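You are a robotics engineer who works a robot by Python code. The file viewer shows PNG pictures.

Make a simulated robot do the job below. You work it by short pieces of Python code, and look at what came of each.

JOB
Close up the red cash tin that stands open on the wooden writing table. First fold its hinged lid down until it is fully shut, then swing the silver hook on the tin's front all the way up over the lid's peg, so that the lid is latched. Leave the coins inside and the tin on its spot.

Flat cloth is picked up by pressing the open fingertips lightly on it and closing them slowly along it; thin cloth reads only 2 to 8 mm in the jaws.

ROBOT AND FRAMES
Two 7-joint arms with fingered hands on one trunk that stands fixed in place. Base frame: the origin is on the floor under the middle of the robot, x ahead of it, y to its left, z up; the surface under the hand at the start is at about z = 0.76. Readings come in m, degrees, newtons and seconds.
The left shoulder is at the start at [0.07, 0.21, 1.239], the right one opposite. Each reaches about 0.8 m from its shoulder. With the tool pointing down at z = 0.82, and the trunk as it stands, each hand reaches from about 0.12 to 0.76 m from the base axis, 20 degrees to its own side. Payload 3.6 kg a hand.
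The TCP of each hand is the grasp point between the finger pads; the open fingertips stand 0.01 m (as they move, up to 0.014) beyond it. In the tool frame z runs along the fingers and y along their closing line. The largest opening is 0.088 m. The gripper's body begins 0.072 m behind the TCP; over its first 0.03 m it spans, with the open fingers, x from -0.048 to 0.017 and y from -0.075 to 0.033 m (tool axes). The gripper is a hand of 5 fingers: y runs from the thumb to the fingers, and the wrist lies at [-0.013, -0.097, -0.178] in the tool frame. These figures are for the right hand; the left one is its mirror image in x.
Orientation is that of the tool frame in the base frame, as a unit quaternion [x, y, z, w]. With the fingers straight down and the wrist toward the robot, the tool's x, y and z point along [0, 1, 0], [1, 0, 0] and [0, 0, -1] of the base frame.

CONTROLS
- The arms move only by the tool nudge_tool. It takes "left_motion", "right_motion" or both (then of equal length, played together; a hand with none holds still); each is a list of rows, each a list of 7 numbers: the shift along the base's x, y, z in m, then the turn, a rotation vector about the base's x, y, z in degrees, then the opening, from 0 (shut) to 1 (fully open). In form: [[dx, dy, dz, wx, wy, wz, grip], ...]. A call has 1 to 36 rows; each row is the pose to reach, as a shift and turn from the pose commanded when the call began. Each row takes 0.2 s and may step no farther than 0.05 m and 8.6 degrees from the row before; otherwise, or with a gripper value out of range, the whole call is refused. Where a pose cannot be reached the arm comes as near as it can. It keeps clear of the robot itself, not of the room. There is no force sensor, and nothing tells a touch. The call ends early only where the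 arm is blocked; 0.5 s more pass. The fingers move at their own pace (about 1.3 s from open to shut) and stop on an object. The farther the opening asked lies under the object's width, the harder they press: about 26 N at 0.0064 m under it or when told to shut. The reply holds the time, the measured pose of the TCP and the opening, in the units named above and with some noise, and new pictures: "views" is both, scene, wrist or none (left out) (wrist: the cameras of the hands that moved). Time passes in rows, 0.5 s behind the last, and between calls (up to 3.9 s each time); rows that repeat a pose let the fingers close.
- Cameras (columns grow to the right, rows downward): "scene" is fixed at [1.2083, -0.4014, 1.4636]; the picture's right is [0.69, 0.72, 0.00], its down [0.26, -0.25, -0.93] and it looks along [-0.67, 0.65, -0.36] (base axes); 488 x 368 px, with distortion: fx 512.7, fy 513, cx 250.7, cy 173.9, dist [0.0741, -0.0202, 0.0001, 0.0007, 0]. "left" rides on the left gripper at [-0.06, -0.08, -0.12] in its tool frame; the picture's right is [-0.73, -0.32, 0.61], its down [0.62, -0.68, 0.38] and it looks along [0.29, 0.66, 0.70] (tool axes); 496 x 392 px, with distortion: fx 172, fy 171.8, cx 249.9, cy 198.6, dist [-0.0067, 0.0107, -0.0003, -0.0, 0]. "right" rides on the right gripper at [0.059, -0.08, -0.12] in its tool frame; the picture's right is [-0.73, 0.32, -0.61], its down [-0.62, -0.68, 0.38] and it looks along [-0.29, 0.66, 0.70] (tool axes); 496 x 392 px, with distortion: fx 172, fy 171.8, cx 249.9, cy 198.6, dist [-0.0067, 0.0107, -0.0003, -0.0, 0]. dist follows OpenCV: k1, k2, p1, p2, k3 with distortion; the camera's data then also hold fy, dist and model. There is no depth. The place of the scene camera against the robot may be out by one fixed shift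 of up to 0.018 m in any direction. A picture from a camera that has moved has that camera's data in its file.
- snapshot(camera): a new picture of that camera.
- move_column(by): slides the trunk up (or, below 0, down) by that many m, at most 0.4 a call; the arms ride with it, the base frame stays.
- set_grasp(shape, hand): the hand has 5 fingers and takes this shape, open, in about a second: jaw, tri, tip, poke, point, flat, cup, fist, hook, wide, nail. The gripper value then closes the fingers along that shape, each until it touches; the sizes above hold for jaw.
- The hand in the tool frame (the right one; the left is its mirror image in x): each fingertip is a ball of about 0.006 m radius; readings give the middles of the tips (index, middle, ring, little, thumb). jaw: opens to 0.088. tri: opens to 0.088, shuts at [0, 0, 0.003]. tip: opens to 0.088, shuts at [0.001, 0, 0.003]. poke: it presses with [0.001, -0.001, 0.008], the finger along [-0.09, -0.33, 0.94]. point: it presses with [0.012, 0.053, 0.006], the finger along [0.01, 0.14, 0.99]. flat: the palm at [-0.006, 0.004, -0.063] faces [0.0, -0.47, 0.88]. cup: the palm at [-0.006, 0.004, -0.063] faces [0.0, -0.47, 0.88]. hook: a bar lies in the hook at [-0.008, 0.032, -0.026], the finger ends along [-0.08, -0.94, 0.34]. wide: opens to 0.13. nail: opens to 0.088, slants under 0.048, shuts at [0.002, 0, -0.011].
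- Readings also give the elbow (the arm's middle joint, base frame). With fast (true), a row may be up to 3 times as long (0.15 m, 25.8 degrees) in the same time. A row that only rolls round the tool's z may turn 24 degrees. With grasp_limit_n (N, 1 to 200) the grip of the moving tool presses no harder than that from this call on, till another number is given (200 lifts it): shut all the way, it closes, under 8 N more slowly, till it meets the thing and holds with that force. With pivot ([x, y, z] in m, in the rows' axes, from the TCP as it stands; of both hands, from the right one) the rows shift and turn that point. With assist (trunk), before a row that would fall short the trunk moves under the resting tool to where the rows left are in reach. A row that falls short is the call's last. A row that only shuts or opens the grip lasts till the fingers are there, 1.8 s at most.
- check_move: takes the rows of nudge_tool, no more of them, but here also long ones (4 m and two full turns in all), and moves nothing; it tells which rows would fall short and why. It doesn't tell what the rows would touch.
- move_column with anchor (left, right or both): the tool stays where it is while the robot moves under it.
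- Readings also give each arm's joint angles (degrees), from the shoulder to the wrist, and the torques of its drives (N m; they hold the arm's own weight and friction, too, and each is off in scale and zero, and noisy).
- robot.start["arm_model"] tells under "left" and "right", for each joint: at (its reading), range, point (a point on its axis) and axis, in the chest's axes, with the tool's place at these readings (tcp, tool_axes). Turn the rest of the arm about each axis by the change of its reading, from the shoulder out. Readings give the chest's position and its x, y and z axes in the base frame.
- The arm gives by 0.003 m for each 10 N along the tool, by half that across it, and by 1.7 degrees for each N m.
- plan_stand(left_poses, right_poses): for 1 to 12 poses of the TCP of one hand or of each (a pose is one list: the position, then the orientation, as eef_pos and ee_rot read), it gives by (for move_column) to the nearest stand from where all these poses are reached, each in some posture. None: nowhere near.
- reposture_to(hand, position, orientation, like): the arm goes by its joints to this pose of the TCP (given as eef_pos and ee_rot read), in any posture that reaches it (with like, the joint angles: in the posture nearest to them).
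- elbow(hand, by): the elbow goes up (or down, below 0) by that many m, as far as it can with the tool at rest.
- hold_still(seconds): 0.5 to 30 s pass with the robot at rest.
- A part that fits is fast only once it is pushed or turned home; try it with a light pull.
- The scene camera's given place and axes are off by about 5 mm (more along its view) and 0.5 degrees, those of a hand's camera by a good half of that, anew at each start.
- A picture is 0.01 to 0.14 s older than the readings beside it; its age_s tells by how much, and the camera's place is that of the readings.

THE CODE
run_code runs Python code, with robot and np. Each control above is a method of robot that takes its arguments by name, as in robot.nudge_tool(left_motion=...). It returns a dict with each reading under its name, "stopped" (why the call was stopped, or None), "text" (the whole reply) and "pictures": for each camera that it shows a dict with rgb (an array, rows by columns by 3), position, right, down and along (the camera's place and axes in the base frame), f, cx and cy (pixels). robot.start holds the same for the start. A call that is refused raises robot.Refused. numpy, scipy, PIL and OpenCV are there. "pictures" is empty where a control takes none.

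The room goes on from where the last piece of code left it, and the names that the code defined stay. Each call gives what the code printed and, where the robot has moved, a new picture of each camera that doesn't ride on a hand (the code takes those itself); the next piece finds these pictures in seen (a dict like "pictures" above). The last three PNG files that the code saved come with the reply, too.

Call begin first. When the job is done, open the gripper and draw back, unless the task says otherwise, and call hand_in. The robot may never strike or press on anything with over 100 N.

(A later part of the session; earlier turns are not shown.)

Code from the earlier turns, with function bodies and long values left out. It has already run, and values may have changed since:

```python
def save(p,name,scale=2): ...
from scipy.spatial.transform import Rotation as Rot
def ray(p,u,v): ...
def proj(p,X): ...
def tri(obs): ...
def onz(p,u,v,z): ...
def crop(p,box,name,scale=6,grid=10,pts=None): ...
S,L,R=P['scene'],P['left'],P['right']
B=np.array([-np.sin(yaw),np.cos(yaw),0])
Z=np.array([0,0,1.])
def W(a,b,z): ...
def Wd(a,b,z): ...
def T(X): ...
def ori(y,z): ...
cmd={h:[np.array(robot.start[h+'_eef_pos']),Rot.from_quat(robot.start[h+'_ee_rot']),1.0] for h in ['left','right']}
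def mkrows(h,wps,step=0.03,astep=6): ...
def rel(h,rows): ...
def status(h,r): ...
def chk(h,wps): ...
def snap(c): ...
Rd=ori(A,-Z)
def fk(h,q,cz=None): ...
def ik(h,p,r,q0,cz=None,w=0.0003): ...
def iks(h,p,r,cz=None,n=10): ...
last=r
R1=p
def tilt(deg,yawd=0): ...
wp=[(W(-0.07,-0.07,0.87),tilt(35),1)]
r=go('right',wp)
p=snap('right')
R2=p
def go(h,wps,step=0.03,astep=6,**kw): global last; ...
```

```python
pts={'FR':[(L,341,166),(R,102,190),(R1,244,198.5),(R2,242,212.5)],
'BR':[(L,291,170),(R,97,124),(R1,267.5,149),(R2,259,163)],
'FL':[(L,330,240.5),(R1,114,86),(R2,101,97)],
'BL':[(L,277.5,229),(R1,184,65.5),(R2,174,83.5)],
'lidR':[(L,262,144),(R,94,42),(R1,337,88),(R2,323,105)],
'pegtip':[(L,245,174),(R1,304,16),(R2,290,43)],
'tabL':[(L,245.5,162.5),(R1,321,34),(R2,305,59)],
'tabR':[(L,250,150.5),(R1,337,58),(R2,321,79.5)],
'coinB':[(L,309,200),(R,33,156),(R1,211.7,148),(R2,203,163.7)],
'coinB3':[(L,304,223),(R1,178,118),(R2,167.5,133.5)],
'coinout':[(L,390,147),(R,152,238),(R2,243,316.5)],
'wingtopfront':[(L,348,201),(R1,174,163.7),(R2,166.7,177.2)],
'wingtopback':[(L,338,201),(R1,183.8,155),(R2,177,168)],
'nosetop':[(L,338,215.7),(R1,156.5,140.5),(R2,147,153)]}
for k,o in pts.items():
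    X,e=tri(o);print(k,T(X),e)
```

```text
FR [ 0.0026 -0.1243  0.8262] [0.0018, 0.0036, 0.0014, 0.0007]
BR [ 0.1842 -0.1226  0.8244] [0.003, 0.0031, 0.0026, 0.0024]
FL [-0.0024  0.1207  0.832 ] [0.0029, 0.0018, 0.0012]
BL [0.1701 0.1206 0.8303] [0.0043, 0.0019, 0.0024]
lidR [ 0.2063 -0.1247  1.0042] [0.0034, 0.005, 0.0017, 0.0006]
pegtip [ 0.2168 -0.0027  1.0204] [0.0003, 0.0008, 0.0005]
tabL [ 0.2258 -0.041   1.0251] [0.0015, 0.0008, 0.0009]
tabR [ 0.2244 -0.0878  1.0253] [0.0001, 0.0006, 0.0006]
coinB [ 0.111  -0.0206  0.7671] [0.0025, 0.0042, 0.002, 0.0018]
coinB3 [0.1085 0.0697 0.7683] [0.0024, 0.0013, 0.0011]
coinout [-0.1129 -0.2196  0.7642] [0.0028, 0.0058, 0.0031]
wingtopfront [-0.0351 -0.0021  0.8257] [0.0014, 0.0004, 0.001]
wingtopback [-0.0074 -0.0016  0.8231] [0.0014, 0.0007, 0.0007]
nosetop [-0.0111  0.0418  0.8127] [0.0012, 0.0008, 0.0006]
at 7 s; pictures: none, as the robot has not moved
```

```python
HA,HZ=0.180,0.829
def lidpt(th,r,h,b=-0.064):
    t=np.radians(th)
    return W(HA-r*np.cos(t)+h*np.sin(t),b,HZ+r*np.sin(t)+h*np.cos(t))
print(T(lidpt(98,0.2,0.018)),T(lidpt(98,0.18,0)))
for cz in [1.36,1.25]:
  print('CZ',cz)
  for th,tl in [(98,0),(50,35),(0,60)]:
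    print(th,tl);iks('left',lidpt(th,0.19,0.018),tilt(tl),cz,10)
print('right observer')
for cz in [1.36,1.25]:
    iks('right',W(-0.02,-0.27,0.98),tilt(20,30),cz,10)
```

```text
[ 0.2257 -0.064   1.0245] [ 0.2051 -0.064   1.0072]
CZ 1.36
98 0
   [ 48.  10.  21.  50. -24. -64.  25.] margin 17 elbow [0.3125 0.2724 1.1787]
   [ 72.  42. -89.  50.  50. -55.  71.] margin 26 elbow [0.3061 0.3941 1.2817]
   [  78.   41. -104.   50. -122.   50. -105.] margin 31 elbow [0.3132 0.3922 1.3014]
   [ 53.   1.  43.  50. -41. -58.  15.] margin 23 elbow [0.3295 0.236  1.1942]
50 35
   [  5.   4.  -4.  95. -56. -56.  65.] margin 25 elbow [0.1254 0.2318 1.0574]
0 60
   [   9.   -2.  -15.   41. -115.  -72.  136.] margin 9 elbow [0.1469 0.1918 1.062 ]
   [  8.  -7.  -1.  41.  50.  68. -41.] margin 13 elbow [0.1442 0.1722 1.0632]
CZ 1.25
98 0
   [ 62.  -3.  46.  62. -47. -71.   5.] margin 10 elbow [0.3527 0.2141 1.1251]
   [ 90. -11. 101.  62.  90.  43. 172.] margin 0 elbow [0.3773 0.1782 1.2421]
   [  94.   47. -110.   62. -115.   60. -108.] margin 21 elbow [0.3011 0.4158 1.2558]
   [ 77. -11.  77.  62. -71. -56.  -4.] margin 12 elbow [0.3711 0.1795 1.1872]
   [ 69.  -8.  61.  62. -59. -64.  -0.] margin 15 elbow [0.3629 0.1927 1.1528]
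50 35
   [ 10.  -2.   2. 111. -48. -63.  40.] margin 18 elbow [0.1517 0.2009 0.9528]
0 60
   [  -5.    1.  -14.   83. -105.  -62.  108.] margin 19 elbow [0.0742 0.2082 0.9419]
   [ -5.  -2. -11.  83.  71.  59. -71.] margin 21 elbow [0.0716 0.1963 0.9422]
right observer
   [  91.   -6. -140.   40. -154.  -36.  -94.] margin 7 elbow [ 0.3745 -0.1585  1.2347]
   [ 74.   1. -86.  40. -53.  40. 117.] margin 24 elbow [ 0.3676 -0.187   1.1697]
   [ 67.  -1. -64.  40. 102. -48. -59.] margin 22 elbow [ 0.3582 -0.1795  1.1426]
at 7 s; pictures: none, as the robot has not moved
```

```python
wp=[(W(-0.15,-0.15,1.0),Rd,1),(W(-0.25,-0.33,1.10),tilt(0,-25),1)]
chk('right',wp)
r=go('right',wp)
iks('right',W(-0.25,-0.33,1.10),tilt(25,-10),1.36,14)
```

```text
every row is in reach
right fingertips at the last pose, as now bent (base frame): [[0.558, -0.062, 1.097], [0.564, -0.075, 1.096], [0.569, -0.088, 1.099], [0.571, -0.101, 1.115], [0.467, -0.101, 1.098]]
right t 9.7 tin [-0.2478 -0.3294  1.1007] err [0.0022 0.0006 0.0007] rerr 0.2 w 0.0878 stopped None
   q [96.5, 39.3, -113.7, 113.9, -131.4, 52.7, -106.9] tau [12.9, -0.32, 6.76, -0.18, -0.43, -0.26, 0.08] elbow [0.324, -0.3819, 1.377]
   [  44.   51.  -63.  120. -156.   41. -137.] margin 8 elbow [ 0.2272 -0.4322  1.2156]
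   [ 50.  53. -71. 120.  21. -39.  49.] margin 24 elbow [ 0.2355 -0.4372  1.2337]
   [ 21.  36. -34. 120.  31. -52.  15.] margin 24 elbow [ 0.1859 -0.379   1.1298]
   [ 31.  45. -47. 120.  28. -46.  29.] margin 24 elbow [ 0.2066 -0.4121  1.1717]
at 10 s; pictures: scene
```

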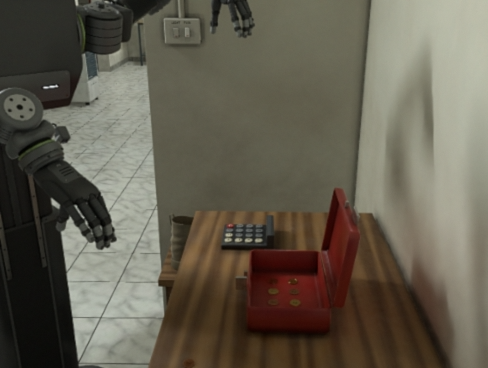

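```python
def repo(h,p,rr,like):
    global last
    r=robot.reposture_to(hand=h,position=[float(x) for x in p],orientation=[float(x) for x in rr.as_quat()],like=[float(x) for x in like]);last=r
    cmd[h]=[np.array(p),rr,cmd[h][2]];status(h,r);return r
r=repo('right',W(-0.25,-0.33,1.10),tilt(25,-10),[21,36,-34,120,31,-52,15])
iks('left',W(0.05,0.05,1.2),tilt(30),1.36,12)
```

```text
right t 12.9 tin [-0.2498 -0.3313  1.0998] err [ 0.0002 -0.0013 -0.0002] rerr 0.3 w 0.0879 stopped None
   q [21.6, 37.0, -33.9, 120.5, 31.8, -51.3, 15.4] tau [8.86, 4.24, 4.87, 3.55, -0.15, 0.65, 0.03] elbow [0.1822, -0.3819, 1.1339]
   [ 18. -12.  24. 137. -30. -78.  -1.] margin 3 elbow [0.1886 0.1568 1.0808]
   [-31. 134.   3. 137.  29. -81. 141.] margin 0 elbow [0.2045 0.4306 1.5271]
   [ 23. -21.  30. 137. 149.  73. 169.] margin 2 elbow [0.2061 0.112  1.1015]
   [ -31.  137.    1.  137. -150.   79.  -36.] margin 2 elbow [0.2111 0.417  1.5388]
at 13 s; pictures: scene
```

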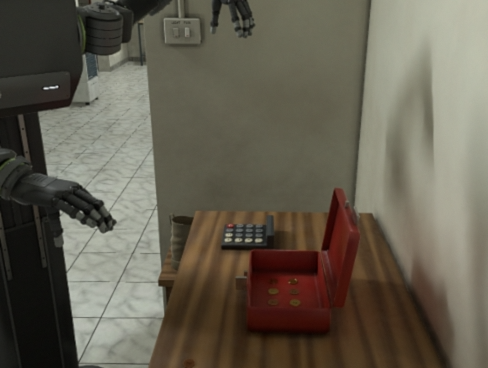

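```python
qs=iks('left',W(0.11,-0.04,1.17),tilt(30),1.36,12)
q,e,pts=ik('left',W(0.11,-0.04,1.17),tilt(30),np.array([25,0,10,110,-30,-60,25.]))
print(q,e)
if e<0.003:
    r=repo('left',W(0.11,-0.04,1.17),tilt(30),q)
    p=snap('left');L1=p;save(p,'a.png')
```

```text
[ 24.  -7.  15. 114. -38. -70.  17.] margin 11 elbow [0.2196 0.181  1.0924]
   [ 121.   49. -147.  113.   30.  -81.  127.] margin 0 elbow [0.2653 0.4306 1.4486]
   [ 121.   49. -147.  113. -150.   81.  -53.] margin 0 elbow [0.2654 0.4305 1.4486]
[ 23.8892  -6.6562  14.8259 113.5619 -38.2691 -70.1945  16.6502] 3.927426623058658e-05
left t 17.1 tin [ 0.1099 -0.0393  1.1705] err [-0.0001  0.0007  0.0005] rerr 0.3 w 0.0878 stopped None
   q [-55.3, 134.7, 27.5, 114.5, 32.5, -80.0, 130.5] tau [12.51, 3.58, 4.05, -1.65, -0.57, -0.45, 0.04] elbow [0.2704, 0.4185, 1.4654]
at 17 s; pictures: scene, a.png
```

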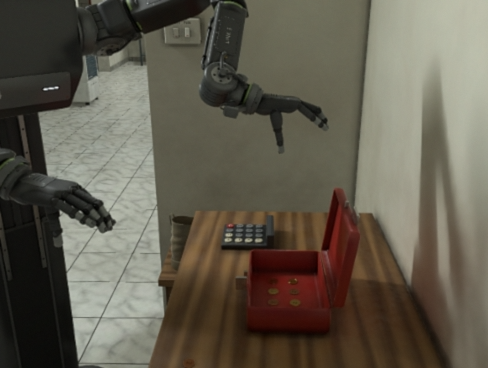

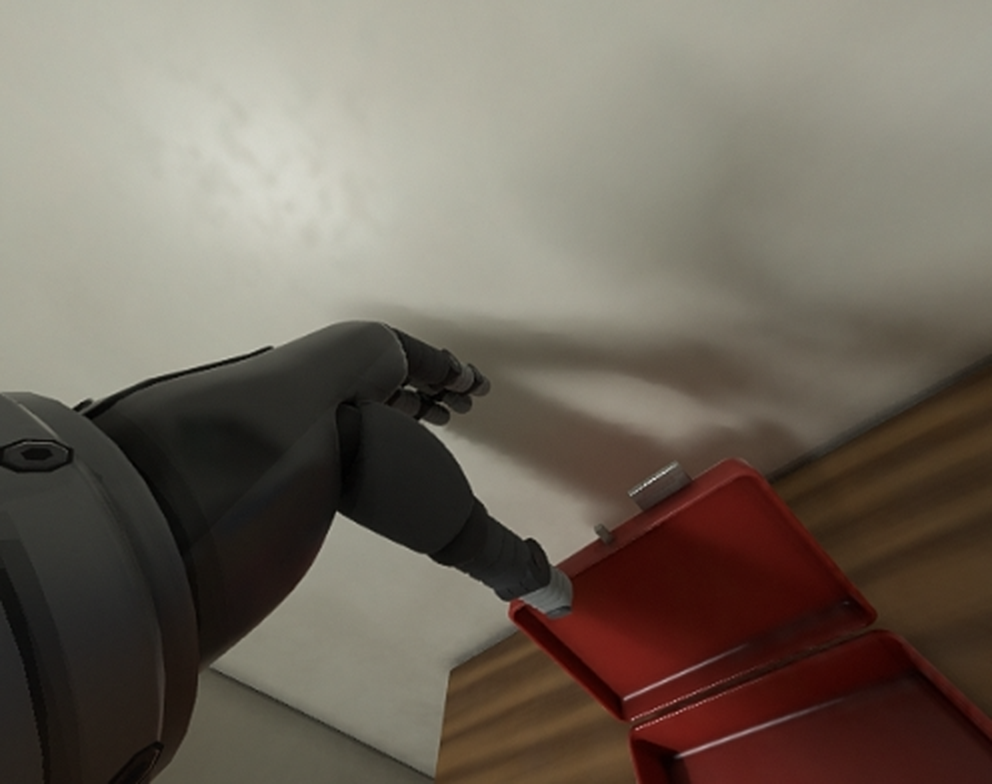

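```python
print(r['text'])
wp=[(W(0.22,-0.064,1.08),tilt(0),.5),(lidpt(98,0.19,0.018),tilt(0),.5)]+[(lidpt(th,0.19,0.018),tilt((98-th)*0.6),.5) for th in range(90,-1,-10)]
chk('left',wp)
crop(L1,(240,215,400,345),'a.png',6,10)
```

```text
time: 17.1
left_eef_pos: [0.5635, 0.3759, 1.1705]
left_ee_rot: [0.37, 0.892, 0.24, 0.097]
left_width: 0.0878
left_shape: jaw
left_fingertips: [[-0.0051, 0.0493, 0.0016], [0.0093, 0.0491, 0.0036], [0.023, 0.0498, 0.0001], [0.0361, 0.048, -0.0157], [-0.0001, -0.0505, 0.0005]]
left_joint angles: [-55.3, 134.7, 27.5, 114.5, 32.5, -80.0, 130.5]
left_joint torques: [12.51, 3.58, 4.05, -1.65, -0.57, -0.45, 0.04]
left_elbow: [0.2704, 0.4185, 1.4654]
right_eef_pos: [0.5137, -0.0852, 1.1001]
right_ee_rot: [0.45, 0.867, 0.192, 0.099]
right_width: 0.0879
right_shape: jaw
right_fingertips: [[0.0055, 0.0488, 0.002], [-0.0086, 0.0503, 0.0033], [-0.0232, 0.05, 0.0006], [-0.0363, 0.0478, -0.0159], [0.0001, -0.0503, 0.0002]]
right_joint angles: [21.5, 37.2, -33.8, 121.1, 31.6, -51.6, 15.6]
right_joint torques: [8.43, 3.57, 4.91, 3.85, -0.26, 0.67, 0.08]
right_elbow: [0.1885, -0.3824, 1.1302]
trunk travel left (down, up): [-0.895, 0.045]
chest position: [0.0033, -0.0006, 1.3592]
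chest axes: [[1.0, 0.0, -0.0025], [0.0, 1.0, -0.0004], [0.0025, 0.0004, 1.0]]
left hand would fall short: row 3, 4, 5, 6, 7, 8, 9, 10, 11, 12, 13, 14, 15 (row 3: joint 1, 2 at its end (1 is at the shoulder); short by 0.022 m and 4.0 degrees; another posture of the arm reaches the last pose; with assist the robot looks for a place from which the rows are in reach)
left fingertips at the last pose, as now bent (base frame): [[0.519, 0.289, 0.888], [0.51, 0.3, 0.888], [0.498, 0.308, 0.89], [0.479, 0.307, 0.896], [0.478, 0.256, 0.804]]
at 17 s; pictures: scene, a.png
```

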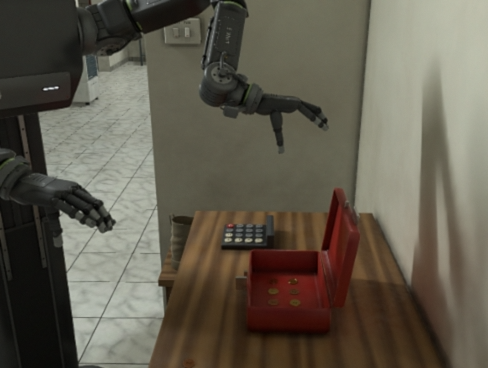

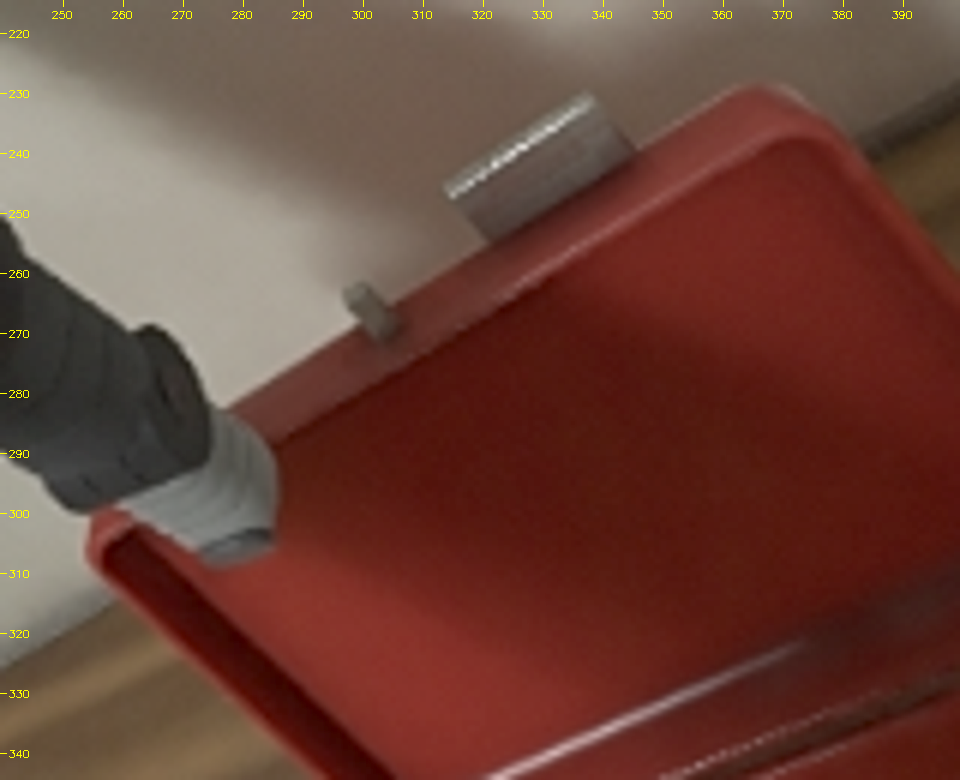

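```python
# wall position: table's back edge
print([T(onz(S,u,v,0.755)) for u,v in [(372,213),(440,350)]],[T(onz(L1,u,v,0.762)) for u,v in [(227,333),(390,238),(490,180)]])
qa=np.array(last['left_joint angles'])
def show(qs,n=4):
    for q0,q1 in zip(qs[:-1],qs[1:]):
        for t in np.linspace(0,1,n+1)[1:]:
            q=np.array(q0)*(1-t)+np.array(q1)*t
            p,rr,pts=fk('left',q);print(np.round(q),T(p),'base',p,'elb',pts[3])
        print()
qb=np.array([24,-7,15,114,-38,-70,17.])
show([qa,[-30,100,10,125,30,-70,110],[0,60,-10,125,10,-65,70],qb])
```

```text
[array([0.3747, 0.4599, 0.755 ]), array([ 0.3806, -0.1817,  0.755 ])] [array([0.3808, 0.4883, 0.762 ]), array([ 0.3837, -0.1725,  0.762 ]), array([ 0.3905, -0.4132,  0.762 ])]
[-49. 126.  23. 117.  32. -78. 125.] [0.1186 0.0075 1.1763] base [0.5366 0.4152 1.1763] elb [0.2322 0.4491 1.4639]
[-43. 117.  19. 120.  31. -75. 120.] [0.1178 0.0448 1.1702] base [0.5096 0.441  1.1702] elb [0.1929 0.4759 1.4508]
[-36. 109.  14. 122.  31. -72. 115.] [0.107  0.068  1.1569] base [0.4855 0.4497 1.1569] elb [0.1565 0.4961 1.4277]
[-30. 100.  10. 125.  30. -70. 110.] [0.0882 0.0748 1.1399] base [0.4675 0.4412 1.1399] elb [0.1254 0.509  1.3959]

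[-22.  90.   5. 125.  25. -69. 100.] [0.0891 0.0795 1.1297] base [0.4648 0.4452 1.1297] elb [0.0992 0.5146 1.351 ]
[-15.  80.   0. 125.  20. -68.  90.] [0.0838 0.0665 1.1174] base [0.4702 0.4322 1.1174] elb [0.0857 0.51   1.3008]
[ -8.  70.  -5. 125.  15. -66.  80.] [0.0734 0.0355 1.1088] base [0.4848 0.403  1.1088] elb [0.0861 0.4953 1.2496]
[  0.  60. -10. 125.  10. -65.  70.] [ 0.0581 -0.0116  1.1095] base [0.5073 0.3589 1.1095] elb [0.1    0.4711 1.202 ]

[  6.  43.  -4. 122.  -2. -66.  57.] [ 0.0934 -0.0322  1.1564] base [0.5468 0.3693 1.1564] elb [0.1236 0.4168 1.1392]
[ 12.  26.   2. 120. -14. -68.  44.] [ 0.1174 -0.0336  1.1849] base [0.5647 0.3853 1.1849] elb [0.1566 0.346  1.0976]
[ 18.  10.   9. 117. -26. -69.  30.] [ 0.1243 -0.032   1.1883] base [0.5685 0.3913 1.1883] elb [0.1918 0.2643 1.0815]
[ 24.  -7.  15. 114. -38. -70.  17.] [ 0.1093 -0.043   1.1715] base [0.5657 0.3728 1.1715] elb [0.2211 0.1781 1.0918]
at 17 s; pictures: none, as the robot has not moved
```

```python
for q in [[-30,100,10,125,30,-70,110],[-8,68,-5,125,12,-66,76],[10,32,0,118,-10,-66,48]]:
    p,rr,_=fk('left',q)
    r=repo('left',p,rr,q)
    if np.abs(np.array(r['left_joint angles'])-q).max()>35: print('other posture');break
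chk('left',wp)
```

```text
left t 18.6 tin [0.0896 0.0746 1.1396] err [ 0.0014 -0.0002 -0.0003] rerr 0.2 w 0.0878 stopped None
   q [-30.0, 100.7, 10.0, 125.6, 30.3, -70.5, 110.6] tau [6.51, 9.85, 5.26, -0.19, -0.55, -0.18, 0.02] elbow [0.1254, 0.512, 1.4011]
left t 20.2 tin [0.0728 0.036  1.1043] err [-0.0004 -0.0001  0.0002] rerr 0.2 w 0.0878 stopped None
   q [-8.3, 66.2, -3.6, 125.6, 12.1, -67.0, 73.9] tau [5.18, 10.12, 5.45, 2.07, -0.61, 0.25, 0.12] elbow [0.0818, 0.4889, 1.2305]
left t 21.5 tin [ 0.1179 -0.0313  1.1644] err [0.0001 0.0014 0.0001] rerr 0.3 w 0.0878 stopped None
   q [13.8, 53.0, -16.5, 118.6, -6.7, -69.6, 71.4] tau [7.8, 7.59, 5.04, 2.73, -0.75, 0.3, 0.11] elbow [0.1429, 0.4457, 1.1798]
every row is in reach
left fingertips at the last pose, as now bent (base frame): [[0.519, 0.289, 0.888], [0.51, 0.3, 0.888], [0.498, 0.308, 0.89], [0.479, 0.307, 0.896], [0.479, 0.256, 0.804]]
at 22 s; pictures: scene
```

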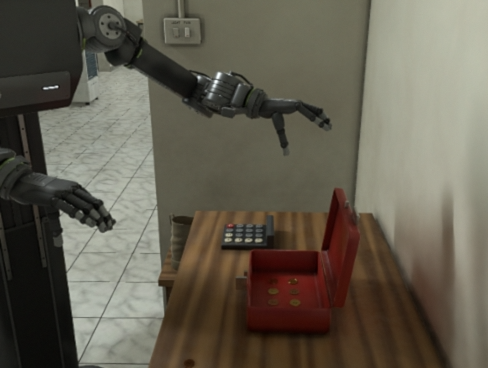

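```python
wr=[(W(-0.10,-0.27,0.93),tilt(25,25),1)]
chk('right',wr)
r=go('right',wr)
r=go('left',[(W(0.20,-0.066,1.10),tilt(10),.5),(W(0.225,-0.066,1.055),tilt(5),.4)])
print(r['left_fingertips'])
L2=snap('left');R3=snap('right');save(L2,'a.png');save(R3,'b.png')
```

```text
every row is in reach
right fingertips at the last pose, as now bent (base frame): [[0.589, 0.109, 0.949], [0.603, 0.105, 0.948], [0.615, 0.099, 0.951], [0.625, 0.087, 0.965], [0.563, 0.022, 0.908]]
right t 23.7 tin [-0.0984 -0.2698  0.931 ] err [0.0016 0.0002 0.001 ] rerr 0.3 w 0.0879 stopped None
   q [41.8, 7.8, -53.2, 50.0, 98.6, -38.1, -74.9] tau [13.24, -0.64, 3.6, 4.05, 0.27, 0.19, 0.09] elbow [0.2875, -0.2293, 1.143]
left t 25.8 tin [ 0.225  -0.0632  1.055 ] err [0.     0.0028 0.    ] rerr 0.1 w 0.0353 stopped None
   q [46.4, 32.9, -24.8, 62.3, 9.0, -72.0, 50.8] tau [14.26, 5.24, 3.24, 4.29, -0.47, 0.36, 0.1] elbow [0.2808, 0.368, 1.1986]
[[-0.0056, 0.0225, 0.0031], [0.0084, 0.0237, 0.003], [0.0234, 0.0247, -0.0003], [0.0357, 0.026, -0.0097], [-0.0001, -0.0231, 0.0018]]
at 26 s; pictures: scene, a.png, b.png
```

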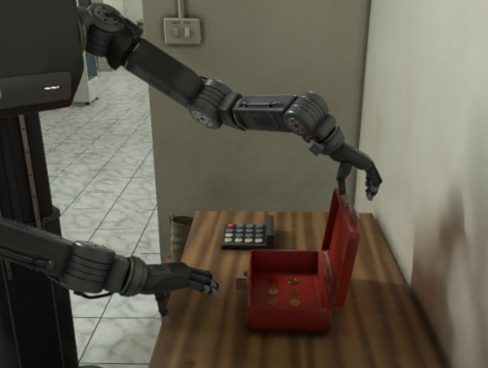

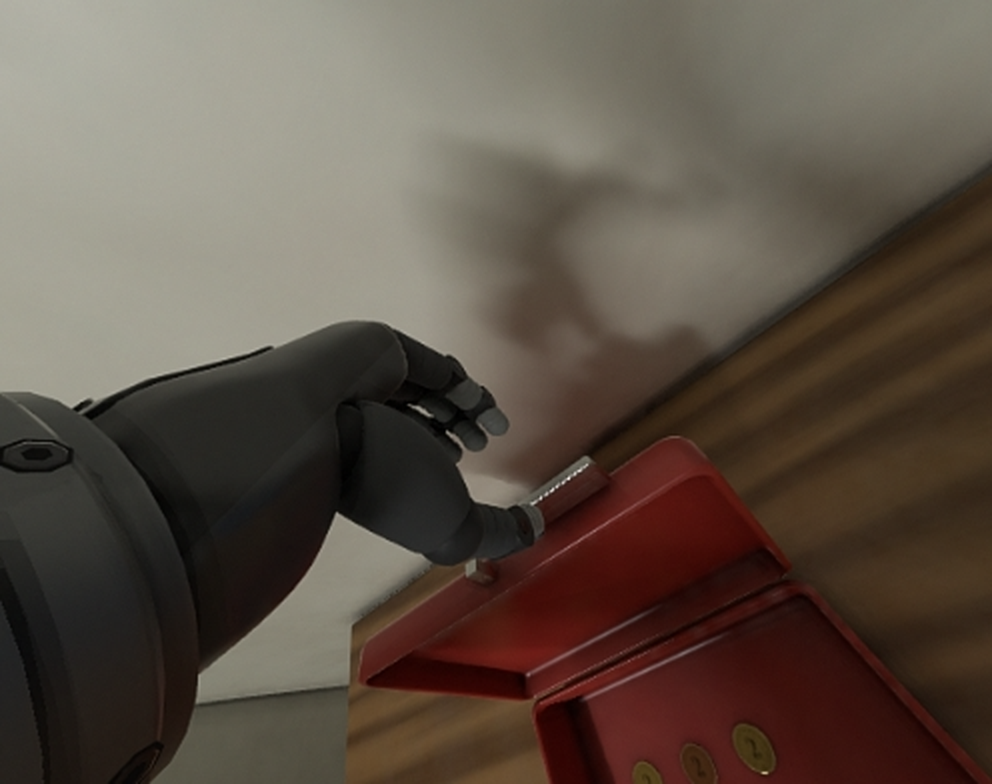

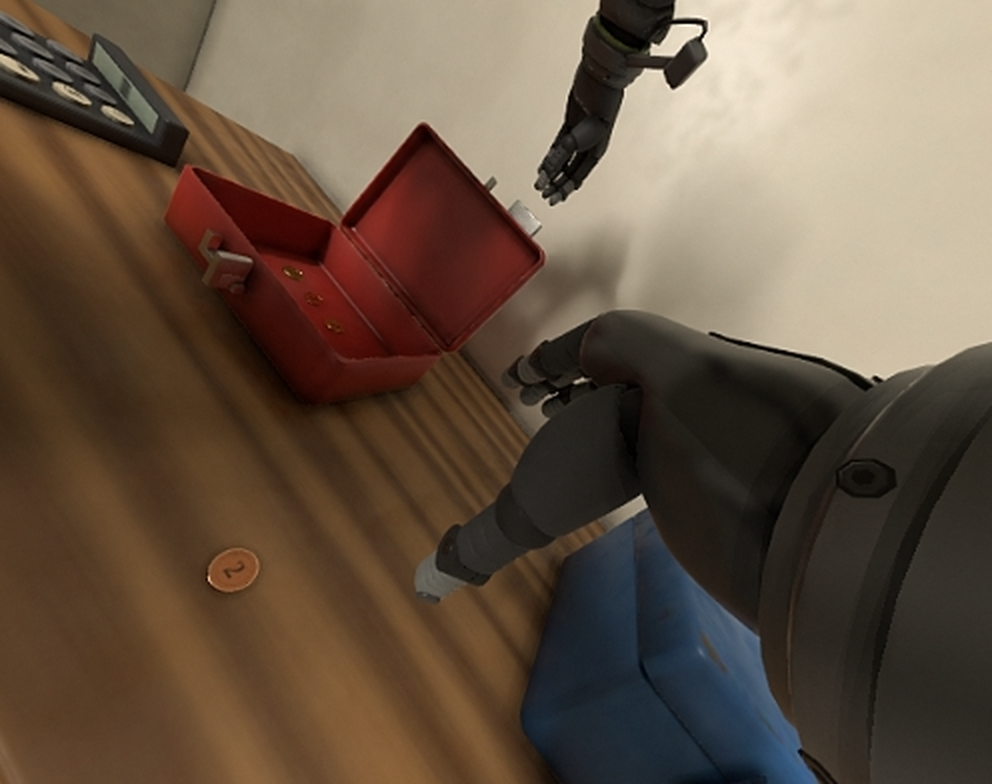

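```python
def tips(h,r=None):
    r=r or last
    return np.array(r[h+'_eef_pos'])+Rot.from_quat(r[h+'_ee_rot']).apply(np.array(r[h+'_fingertips']))
model=np.array([lidpt(98,0.2,0.018,-0.041),lidpt(98,0.2,0.018,-0.088),lidpt(98,0.18,0.018,-0.088),lidpt(98,0.18,0,-0.124),W(HA,-0.124,HZ),W(HA,0.12,HZ)])
crop(L2,(220,190,410,310),'a.png',5,10,np.vstack([model,tips('left')]))
crop(R3,(190,50,300,200),'b.png',7,10,np.vstack([model,tips('left')]))
crop(R3,(85,100,140,160),'c.png',14,5)
```

```text
at 26 s; pictures: a.png, b.png, c.png
```

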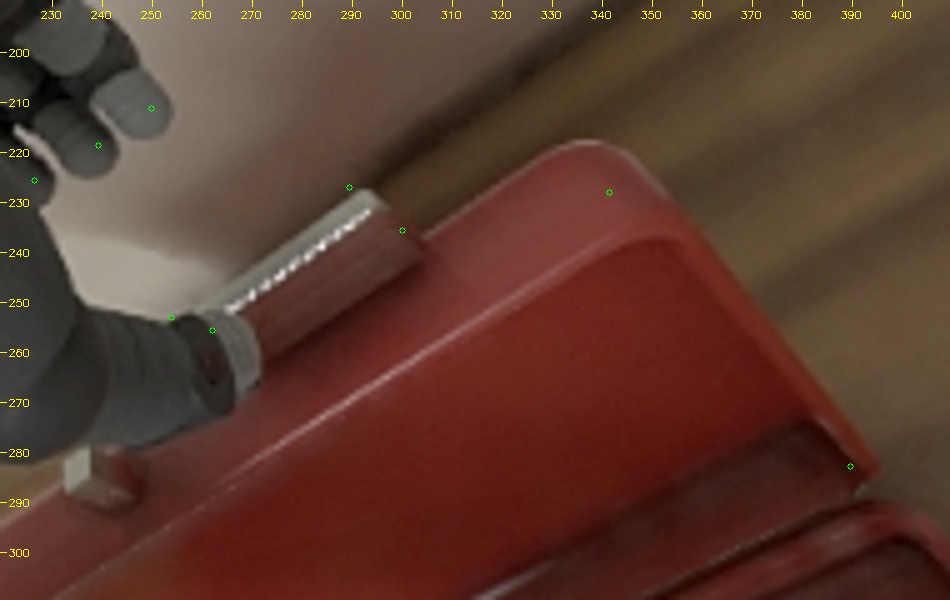

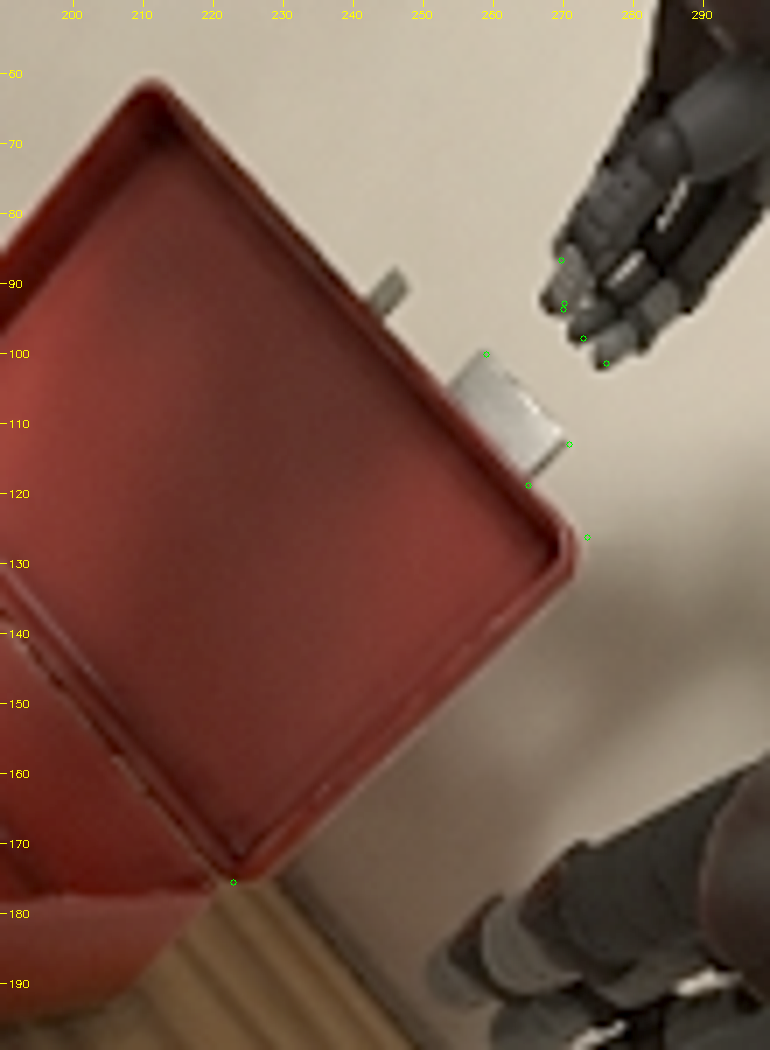

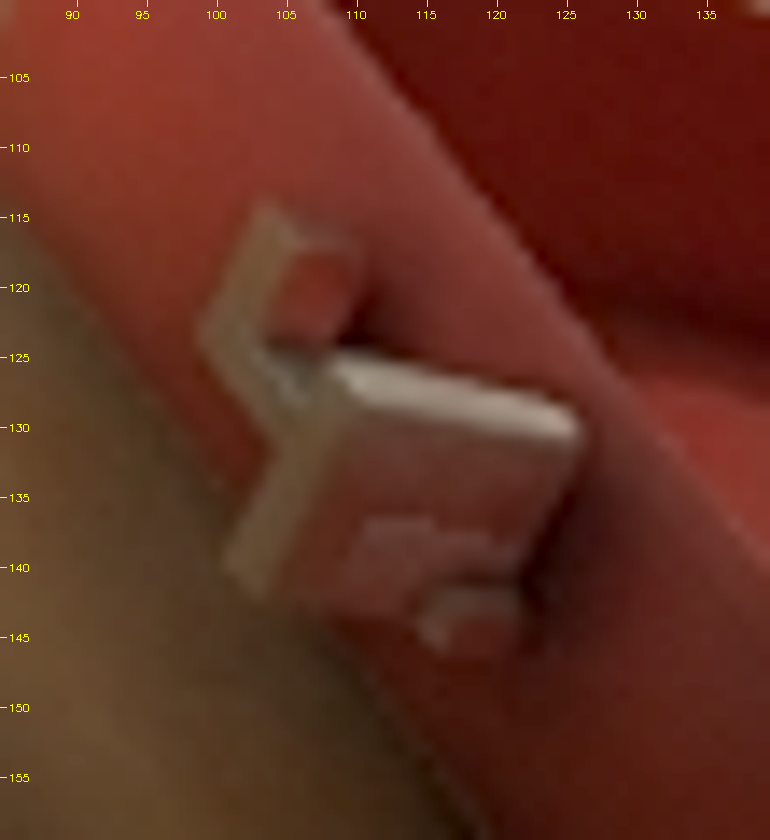

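```python
for k,o in {'tabR_in':[(L1,338.5,231),(L2,296,231),(R1,337,58),(R3,270.5,112)],
 'tabR_root':[(L1,346,239),(L2,305,240),(R3,265,118)],
 'pegtip':[(L1,299.5,263),(L2,235,283),(R1,304,16),(R3,247,89)],
 'lidR':[(L1,373.5,235),(L2,353.5,232.5),(R1,337,88),(R3,273,128.5)],
 'hingeR':[(L2,394,288.5),(R1,268,149),(R3,222.5,176.5),(L1,438,312)],
 'hingeL':[(L2,266,349.5),(L1,314.5,361),(R1,187,66.5),(R3,170,112.5)]}.items():
    X,e=tri(o);print(k,T(X),e)
print(T(tips('left')))
```

```text
tabR_in [ 0.218  -0.0891  1.0247] [0.0006, 0.0025, 0.002, 0.0006]
tabR_root [ 0.2149 -0.0898  1.0057] [0.0006, 0.0006, 0.0003]
pegtip [ 0.2112 -0.004   1.0201] [0.0016, 0.0012, 0.001, 0.0011]
lidR [ 0.1985 -0.1263  1.0026] [0.0031, 0.0029, 0.0031, 0.0029]
hingeR [ 0.1731 -0.1231  0.8284] [0.0008, 0.0029, 0.0041, 0.0022]
hingeL [0.1728 0.1143 0.8303] [0.0013, 0.0022, 0.0029, 0.0023]
[[ 0.2477 -0.0688  1.0538]
 [ 0.2489 -0.0548  1.0541]
 [ 0.2496 -0.0398  1.0574]
 [ 0.25   -0.0275  1.0669]
 [ 0.2021 -0.0633  1.0512]]
at 26 s; pictures: none, as the robot has not moved
```

```python
r=go('left',[(W(0.222,-0.068,1.020),tilt(0),.4)],step=0.01)
r=go('left',[(None,None,.2)],grasp_limit_n=5)
print(T(tips('left')))
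L3=snap('left');R4=snap('right')
crop(L3,(200,170,350,290),'a.png',6,10,tips('left'))
crop(R4,(230,70,300,150),'b.png',10,10,tips('left'))
crop(snap('scene'),(320,170,390,250),'c.png',10,10)
```

```text
left t 27.1 tin [ 0.2231 -0.0675  1.0213] err [0.0011 0.0005 0.0013] rerr 0.2 w 0.0344 stopped None
   q [48.1, 30.1, -24.5, 53.3, 11.2, -68.6, 48.3] tau [14.45, 5.3, 2.66, 4.17, -0.4, 0.35, 0.1] elbow [0.2893, 0.3519, 1.1975]
left t 29.2 tin [ 0.2219 -0.066   1.0208] err [-0.0001  0.002   0.0008] rerr 0.1 w 0.0186 stopped None
   q [47.9, 30.2, -24.5, 53.7, 11.1, -68.8, 48.5] tau [14.58, 5.34, 2.61, 4.33, -0.37, 0.2, 0.1] elbow [0.2863, 0.3528, 1.1982]
[[ 0.2367 -0.071   1.0182]
 [ 0.236  -0.0571  1.0171]
 [ 0.2368 -0.0429  1.0207]
 [ 0.2395 -0.0302  1.031 ]
 [ 0.2073 -0.0669  1.0191]]
at 29 s; pictures: scene, a.png, b.png, c.png
```

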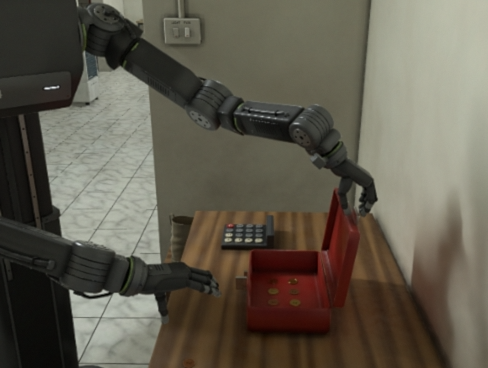

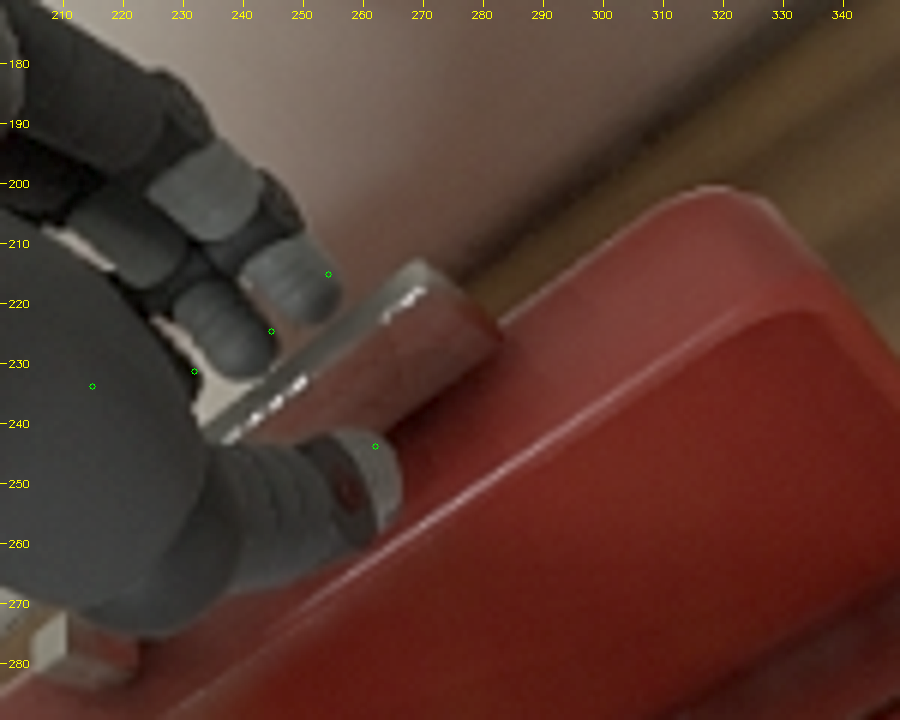

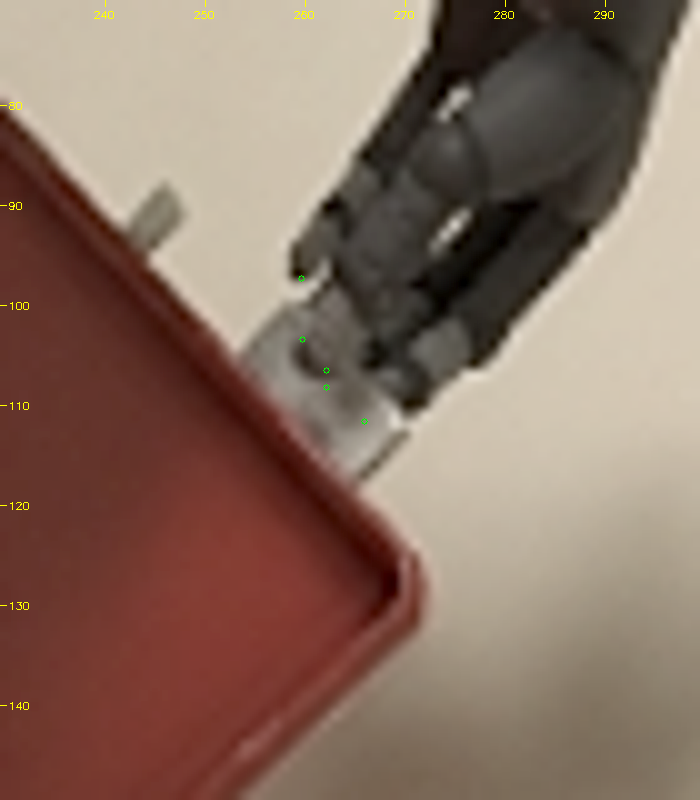

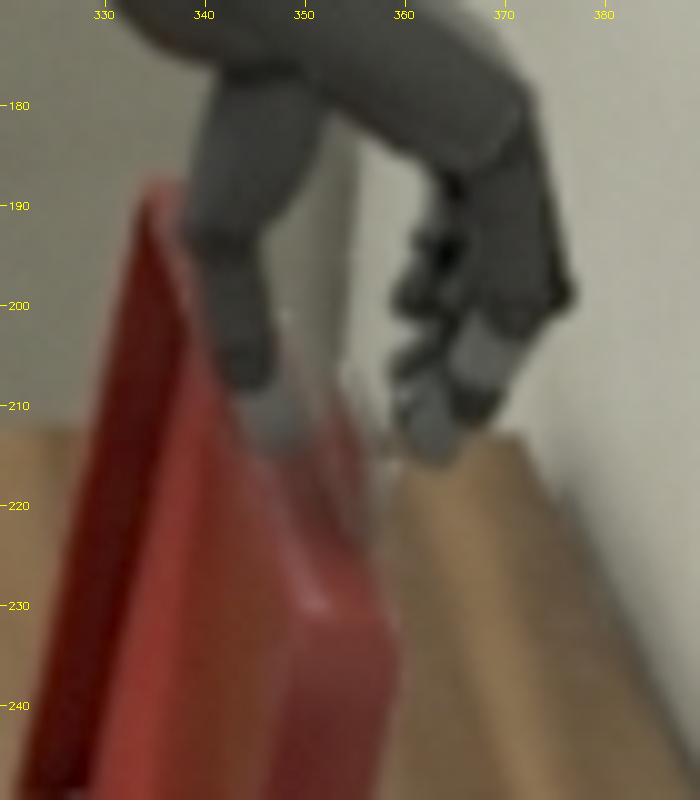

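```python
HA=0.178
def tl(th): return (98-th)*0.63
def cage(th,g=0.15):
    m=np.radians((90-th)-tl(th))
    rr=0.190-0.0125*np.sin(m)+0.002*np.cos(m)
    return (lidpt(th,min(rr,0.192),0.018,-0.068),tilt(tl(th)),g)
r=go('left',[cage(98,.2),cage(98)],step=0.01)
r=go('left',[cage(th) for th in range(96,69,-2)],step=0.01)
print(T(tips('left')))
def look():
    global Lc,Rc,Sc
    Lc=snap('left');Rc=snap('right');Sc=snap('scene')
    crop(Lc,(190,150,370,310),'a.png',5,10)
    crop(Rc,(70,40,320,220),'b.png',4,10)
    crop(Sc,(200,165,390,345),'c.png',5,10)
look()
```

```text
left t 30.3 tin [ 0.2224 -0.068   1.017 ] err [-0.0002  0.      0.0004] rerr 0.1 w 0.0132 stopped None
   q [48.1, 29.9, -24.6, 52.7, 11.0, -68.1, 48.4] tau [15.16, 5.1, 2.56, 4.15, -0.37, 0.28, 0.05] elbow [0.2916, 0.3509, 1.1963]
left t 33.6 tin [ 0.129  -0.0684  1.0156] err [-0.0004 -0.0004  0.0005] rerr 0.3 w 0.0119 stopped None
   q [26.6, 35.2, -29.6, 90.3, -8.6, -78.2, 71.1] tau [10.81, 4.87, 3.69, 3.6, -0.63, 0.1, 0.08] elbow [0.2076, 0.375, 1.139]
[[ 0.1425 -0.074   1.0154]
 [ 0.1418 -0.059   1.0164]
 [ 0.1418 -0.0458  1.0199]
 [ 0.1402 -0.032   1.0296]
 [ 0.1175 -0.0684  1.0091]]
at 34 s; pictures: scene, a.png, b.png, c.png
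```

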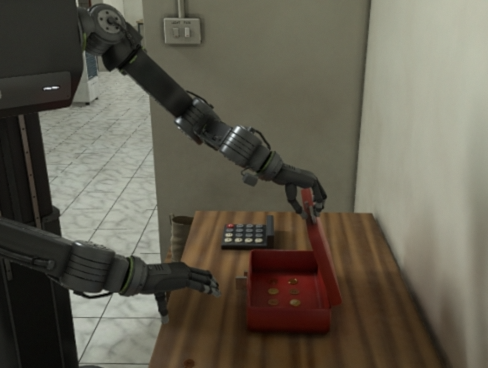

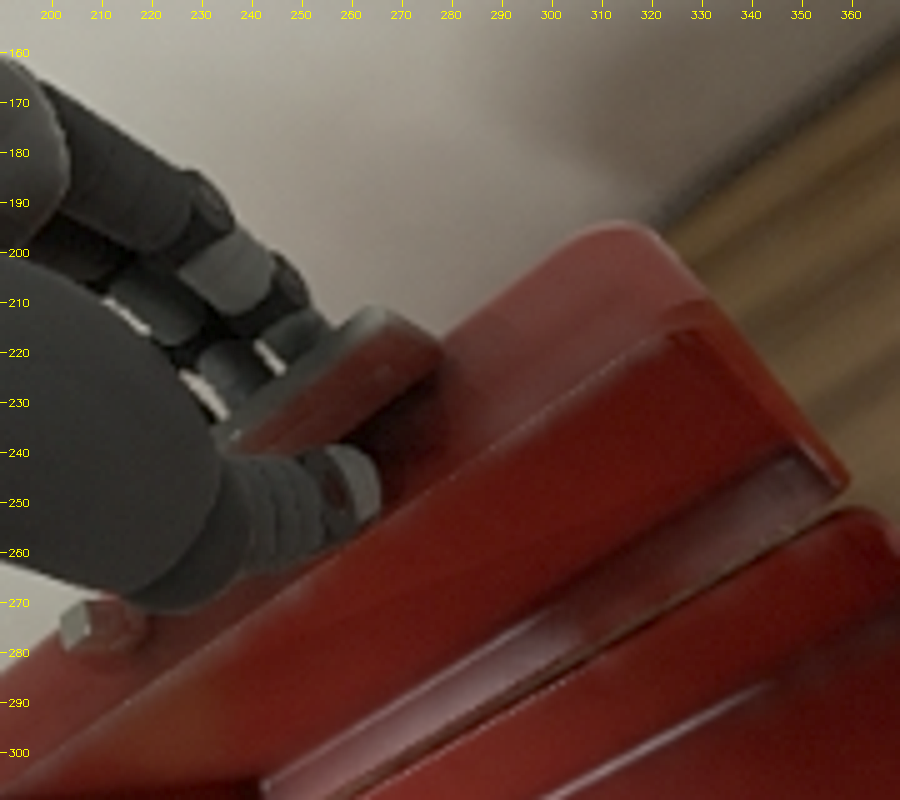

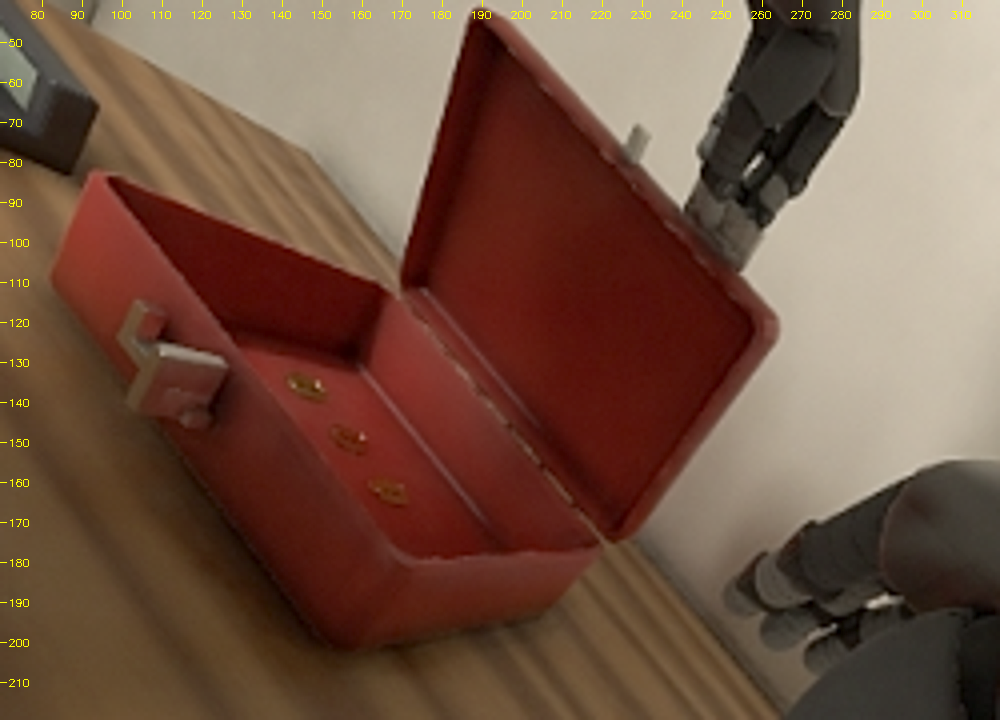

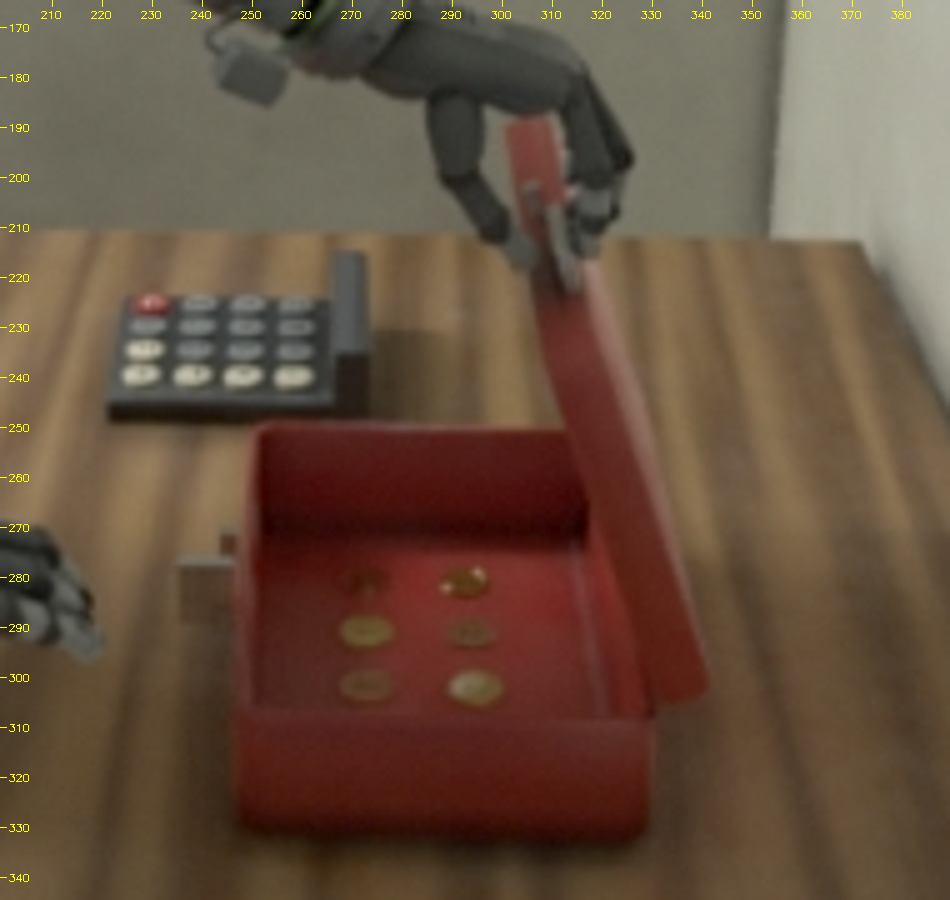

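```python
r0=robot.check_move(left_motion=rel('left',mkrows('left',[cage(th) for th in range(68,-1,-2)])));print(r0['text'])
if 'every row' in r0['text']:
    r=go('left',[cage(th) for th in range(68,33,-2)],step=0.01)
    look()
```

```text
every row is in reach
left fingertips at the last pose, as now bent (base frame): [[0.511, 0.276, 0.857], [0.5, 0.285, 0.857], [0.489, 0.293, 0.858], [0.474, 0.297, 0.865], [0.498, 0.27, 0.834]]
left t 38.5 tin [ 0.033  -0.0684  0.9498] err [ 0.0012 -0.0004  0.0004] rerr 0.1 w 0.0119 stopped None
   q [3.4, 16.2, -24.2, 91.3, -60.9, -68.4, 87.3] tau [6.94, 2.49, 1.86, 5.27, -0.78, -0.05, 0.04] elbow [0.1159, 0.2855, 1.0631]
at 38 s; pictures: scene, a.png, b.png, c.png
```

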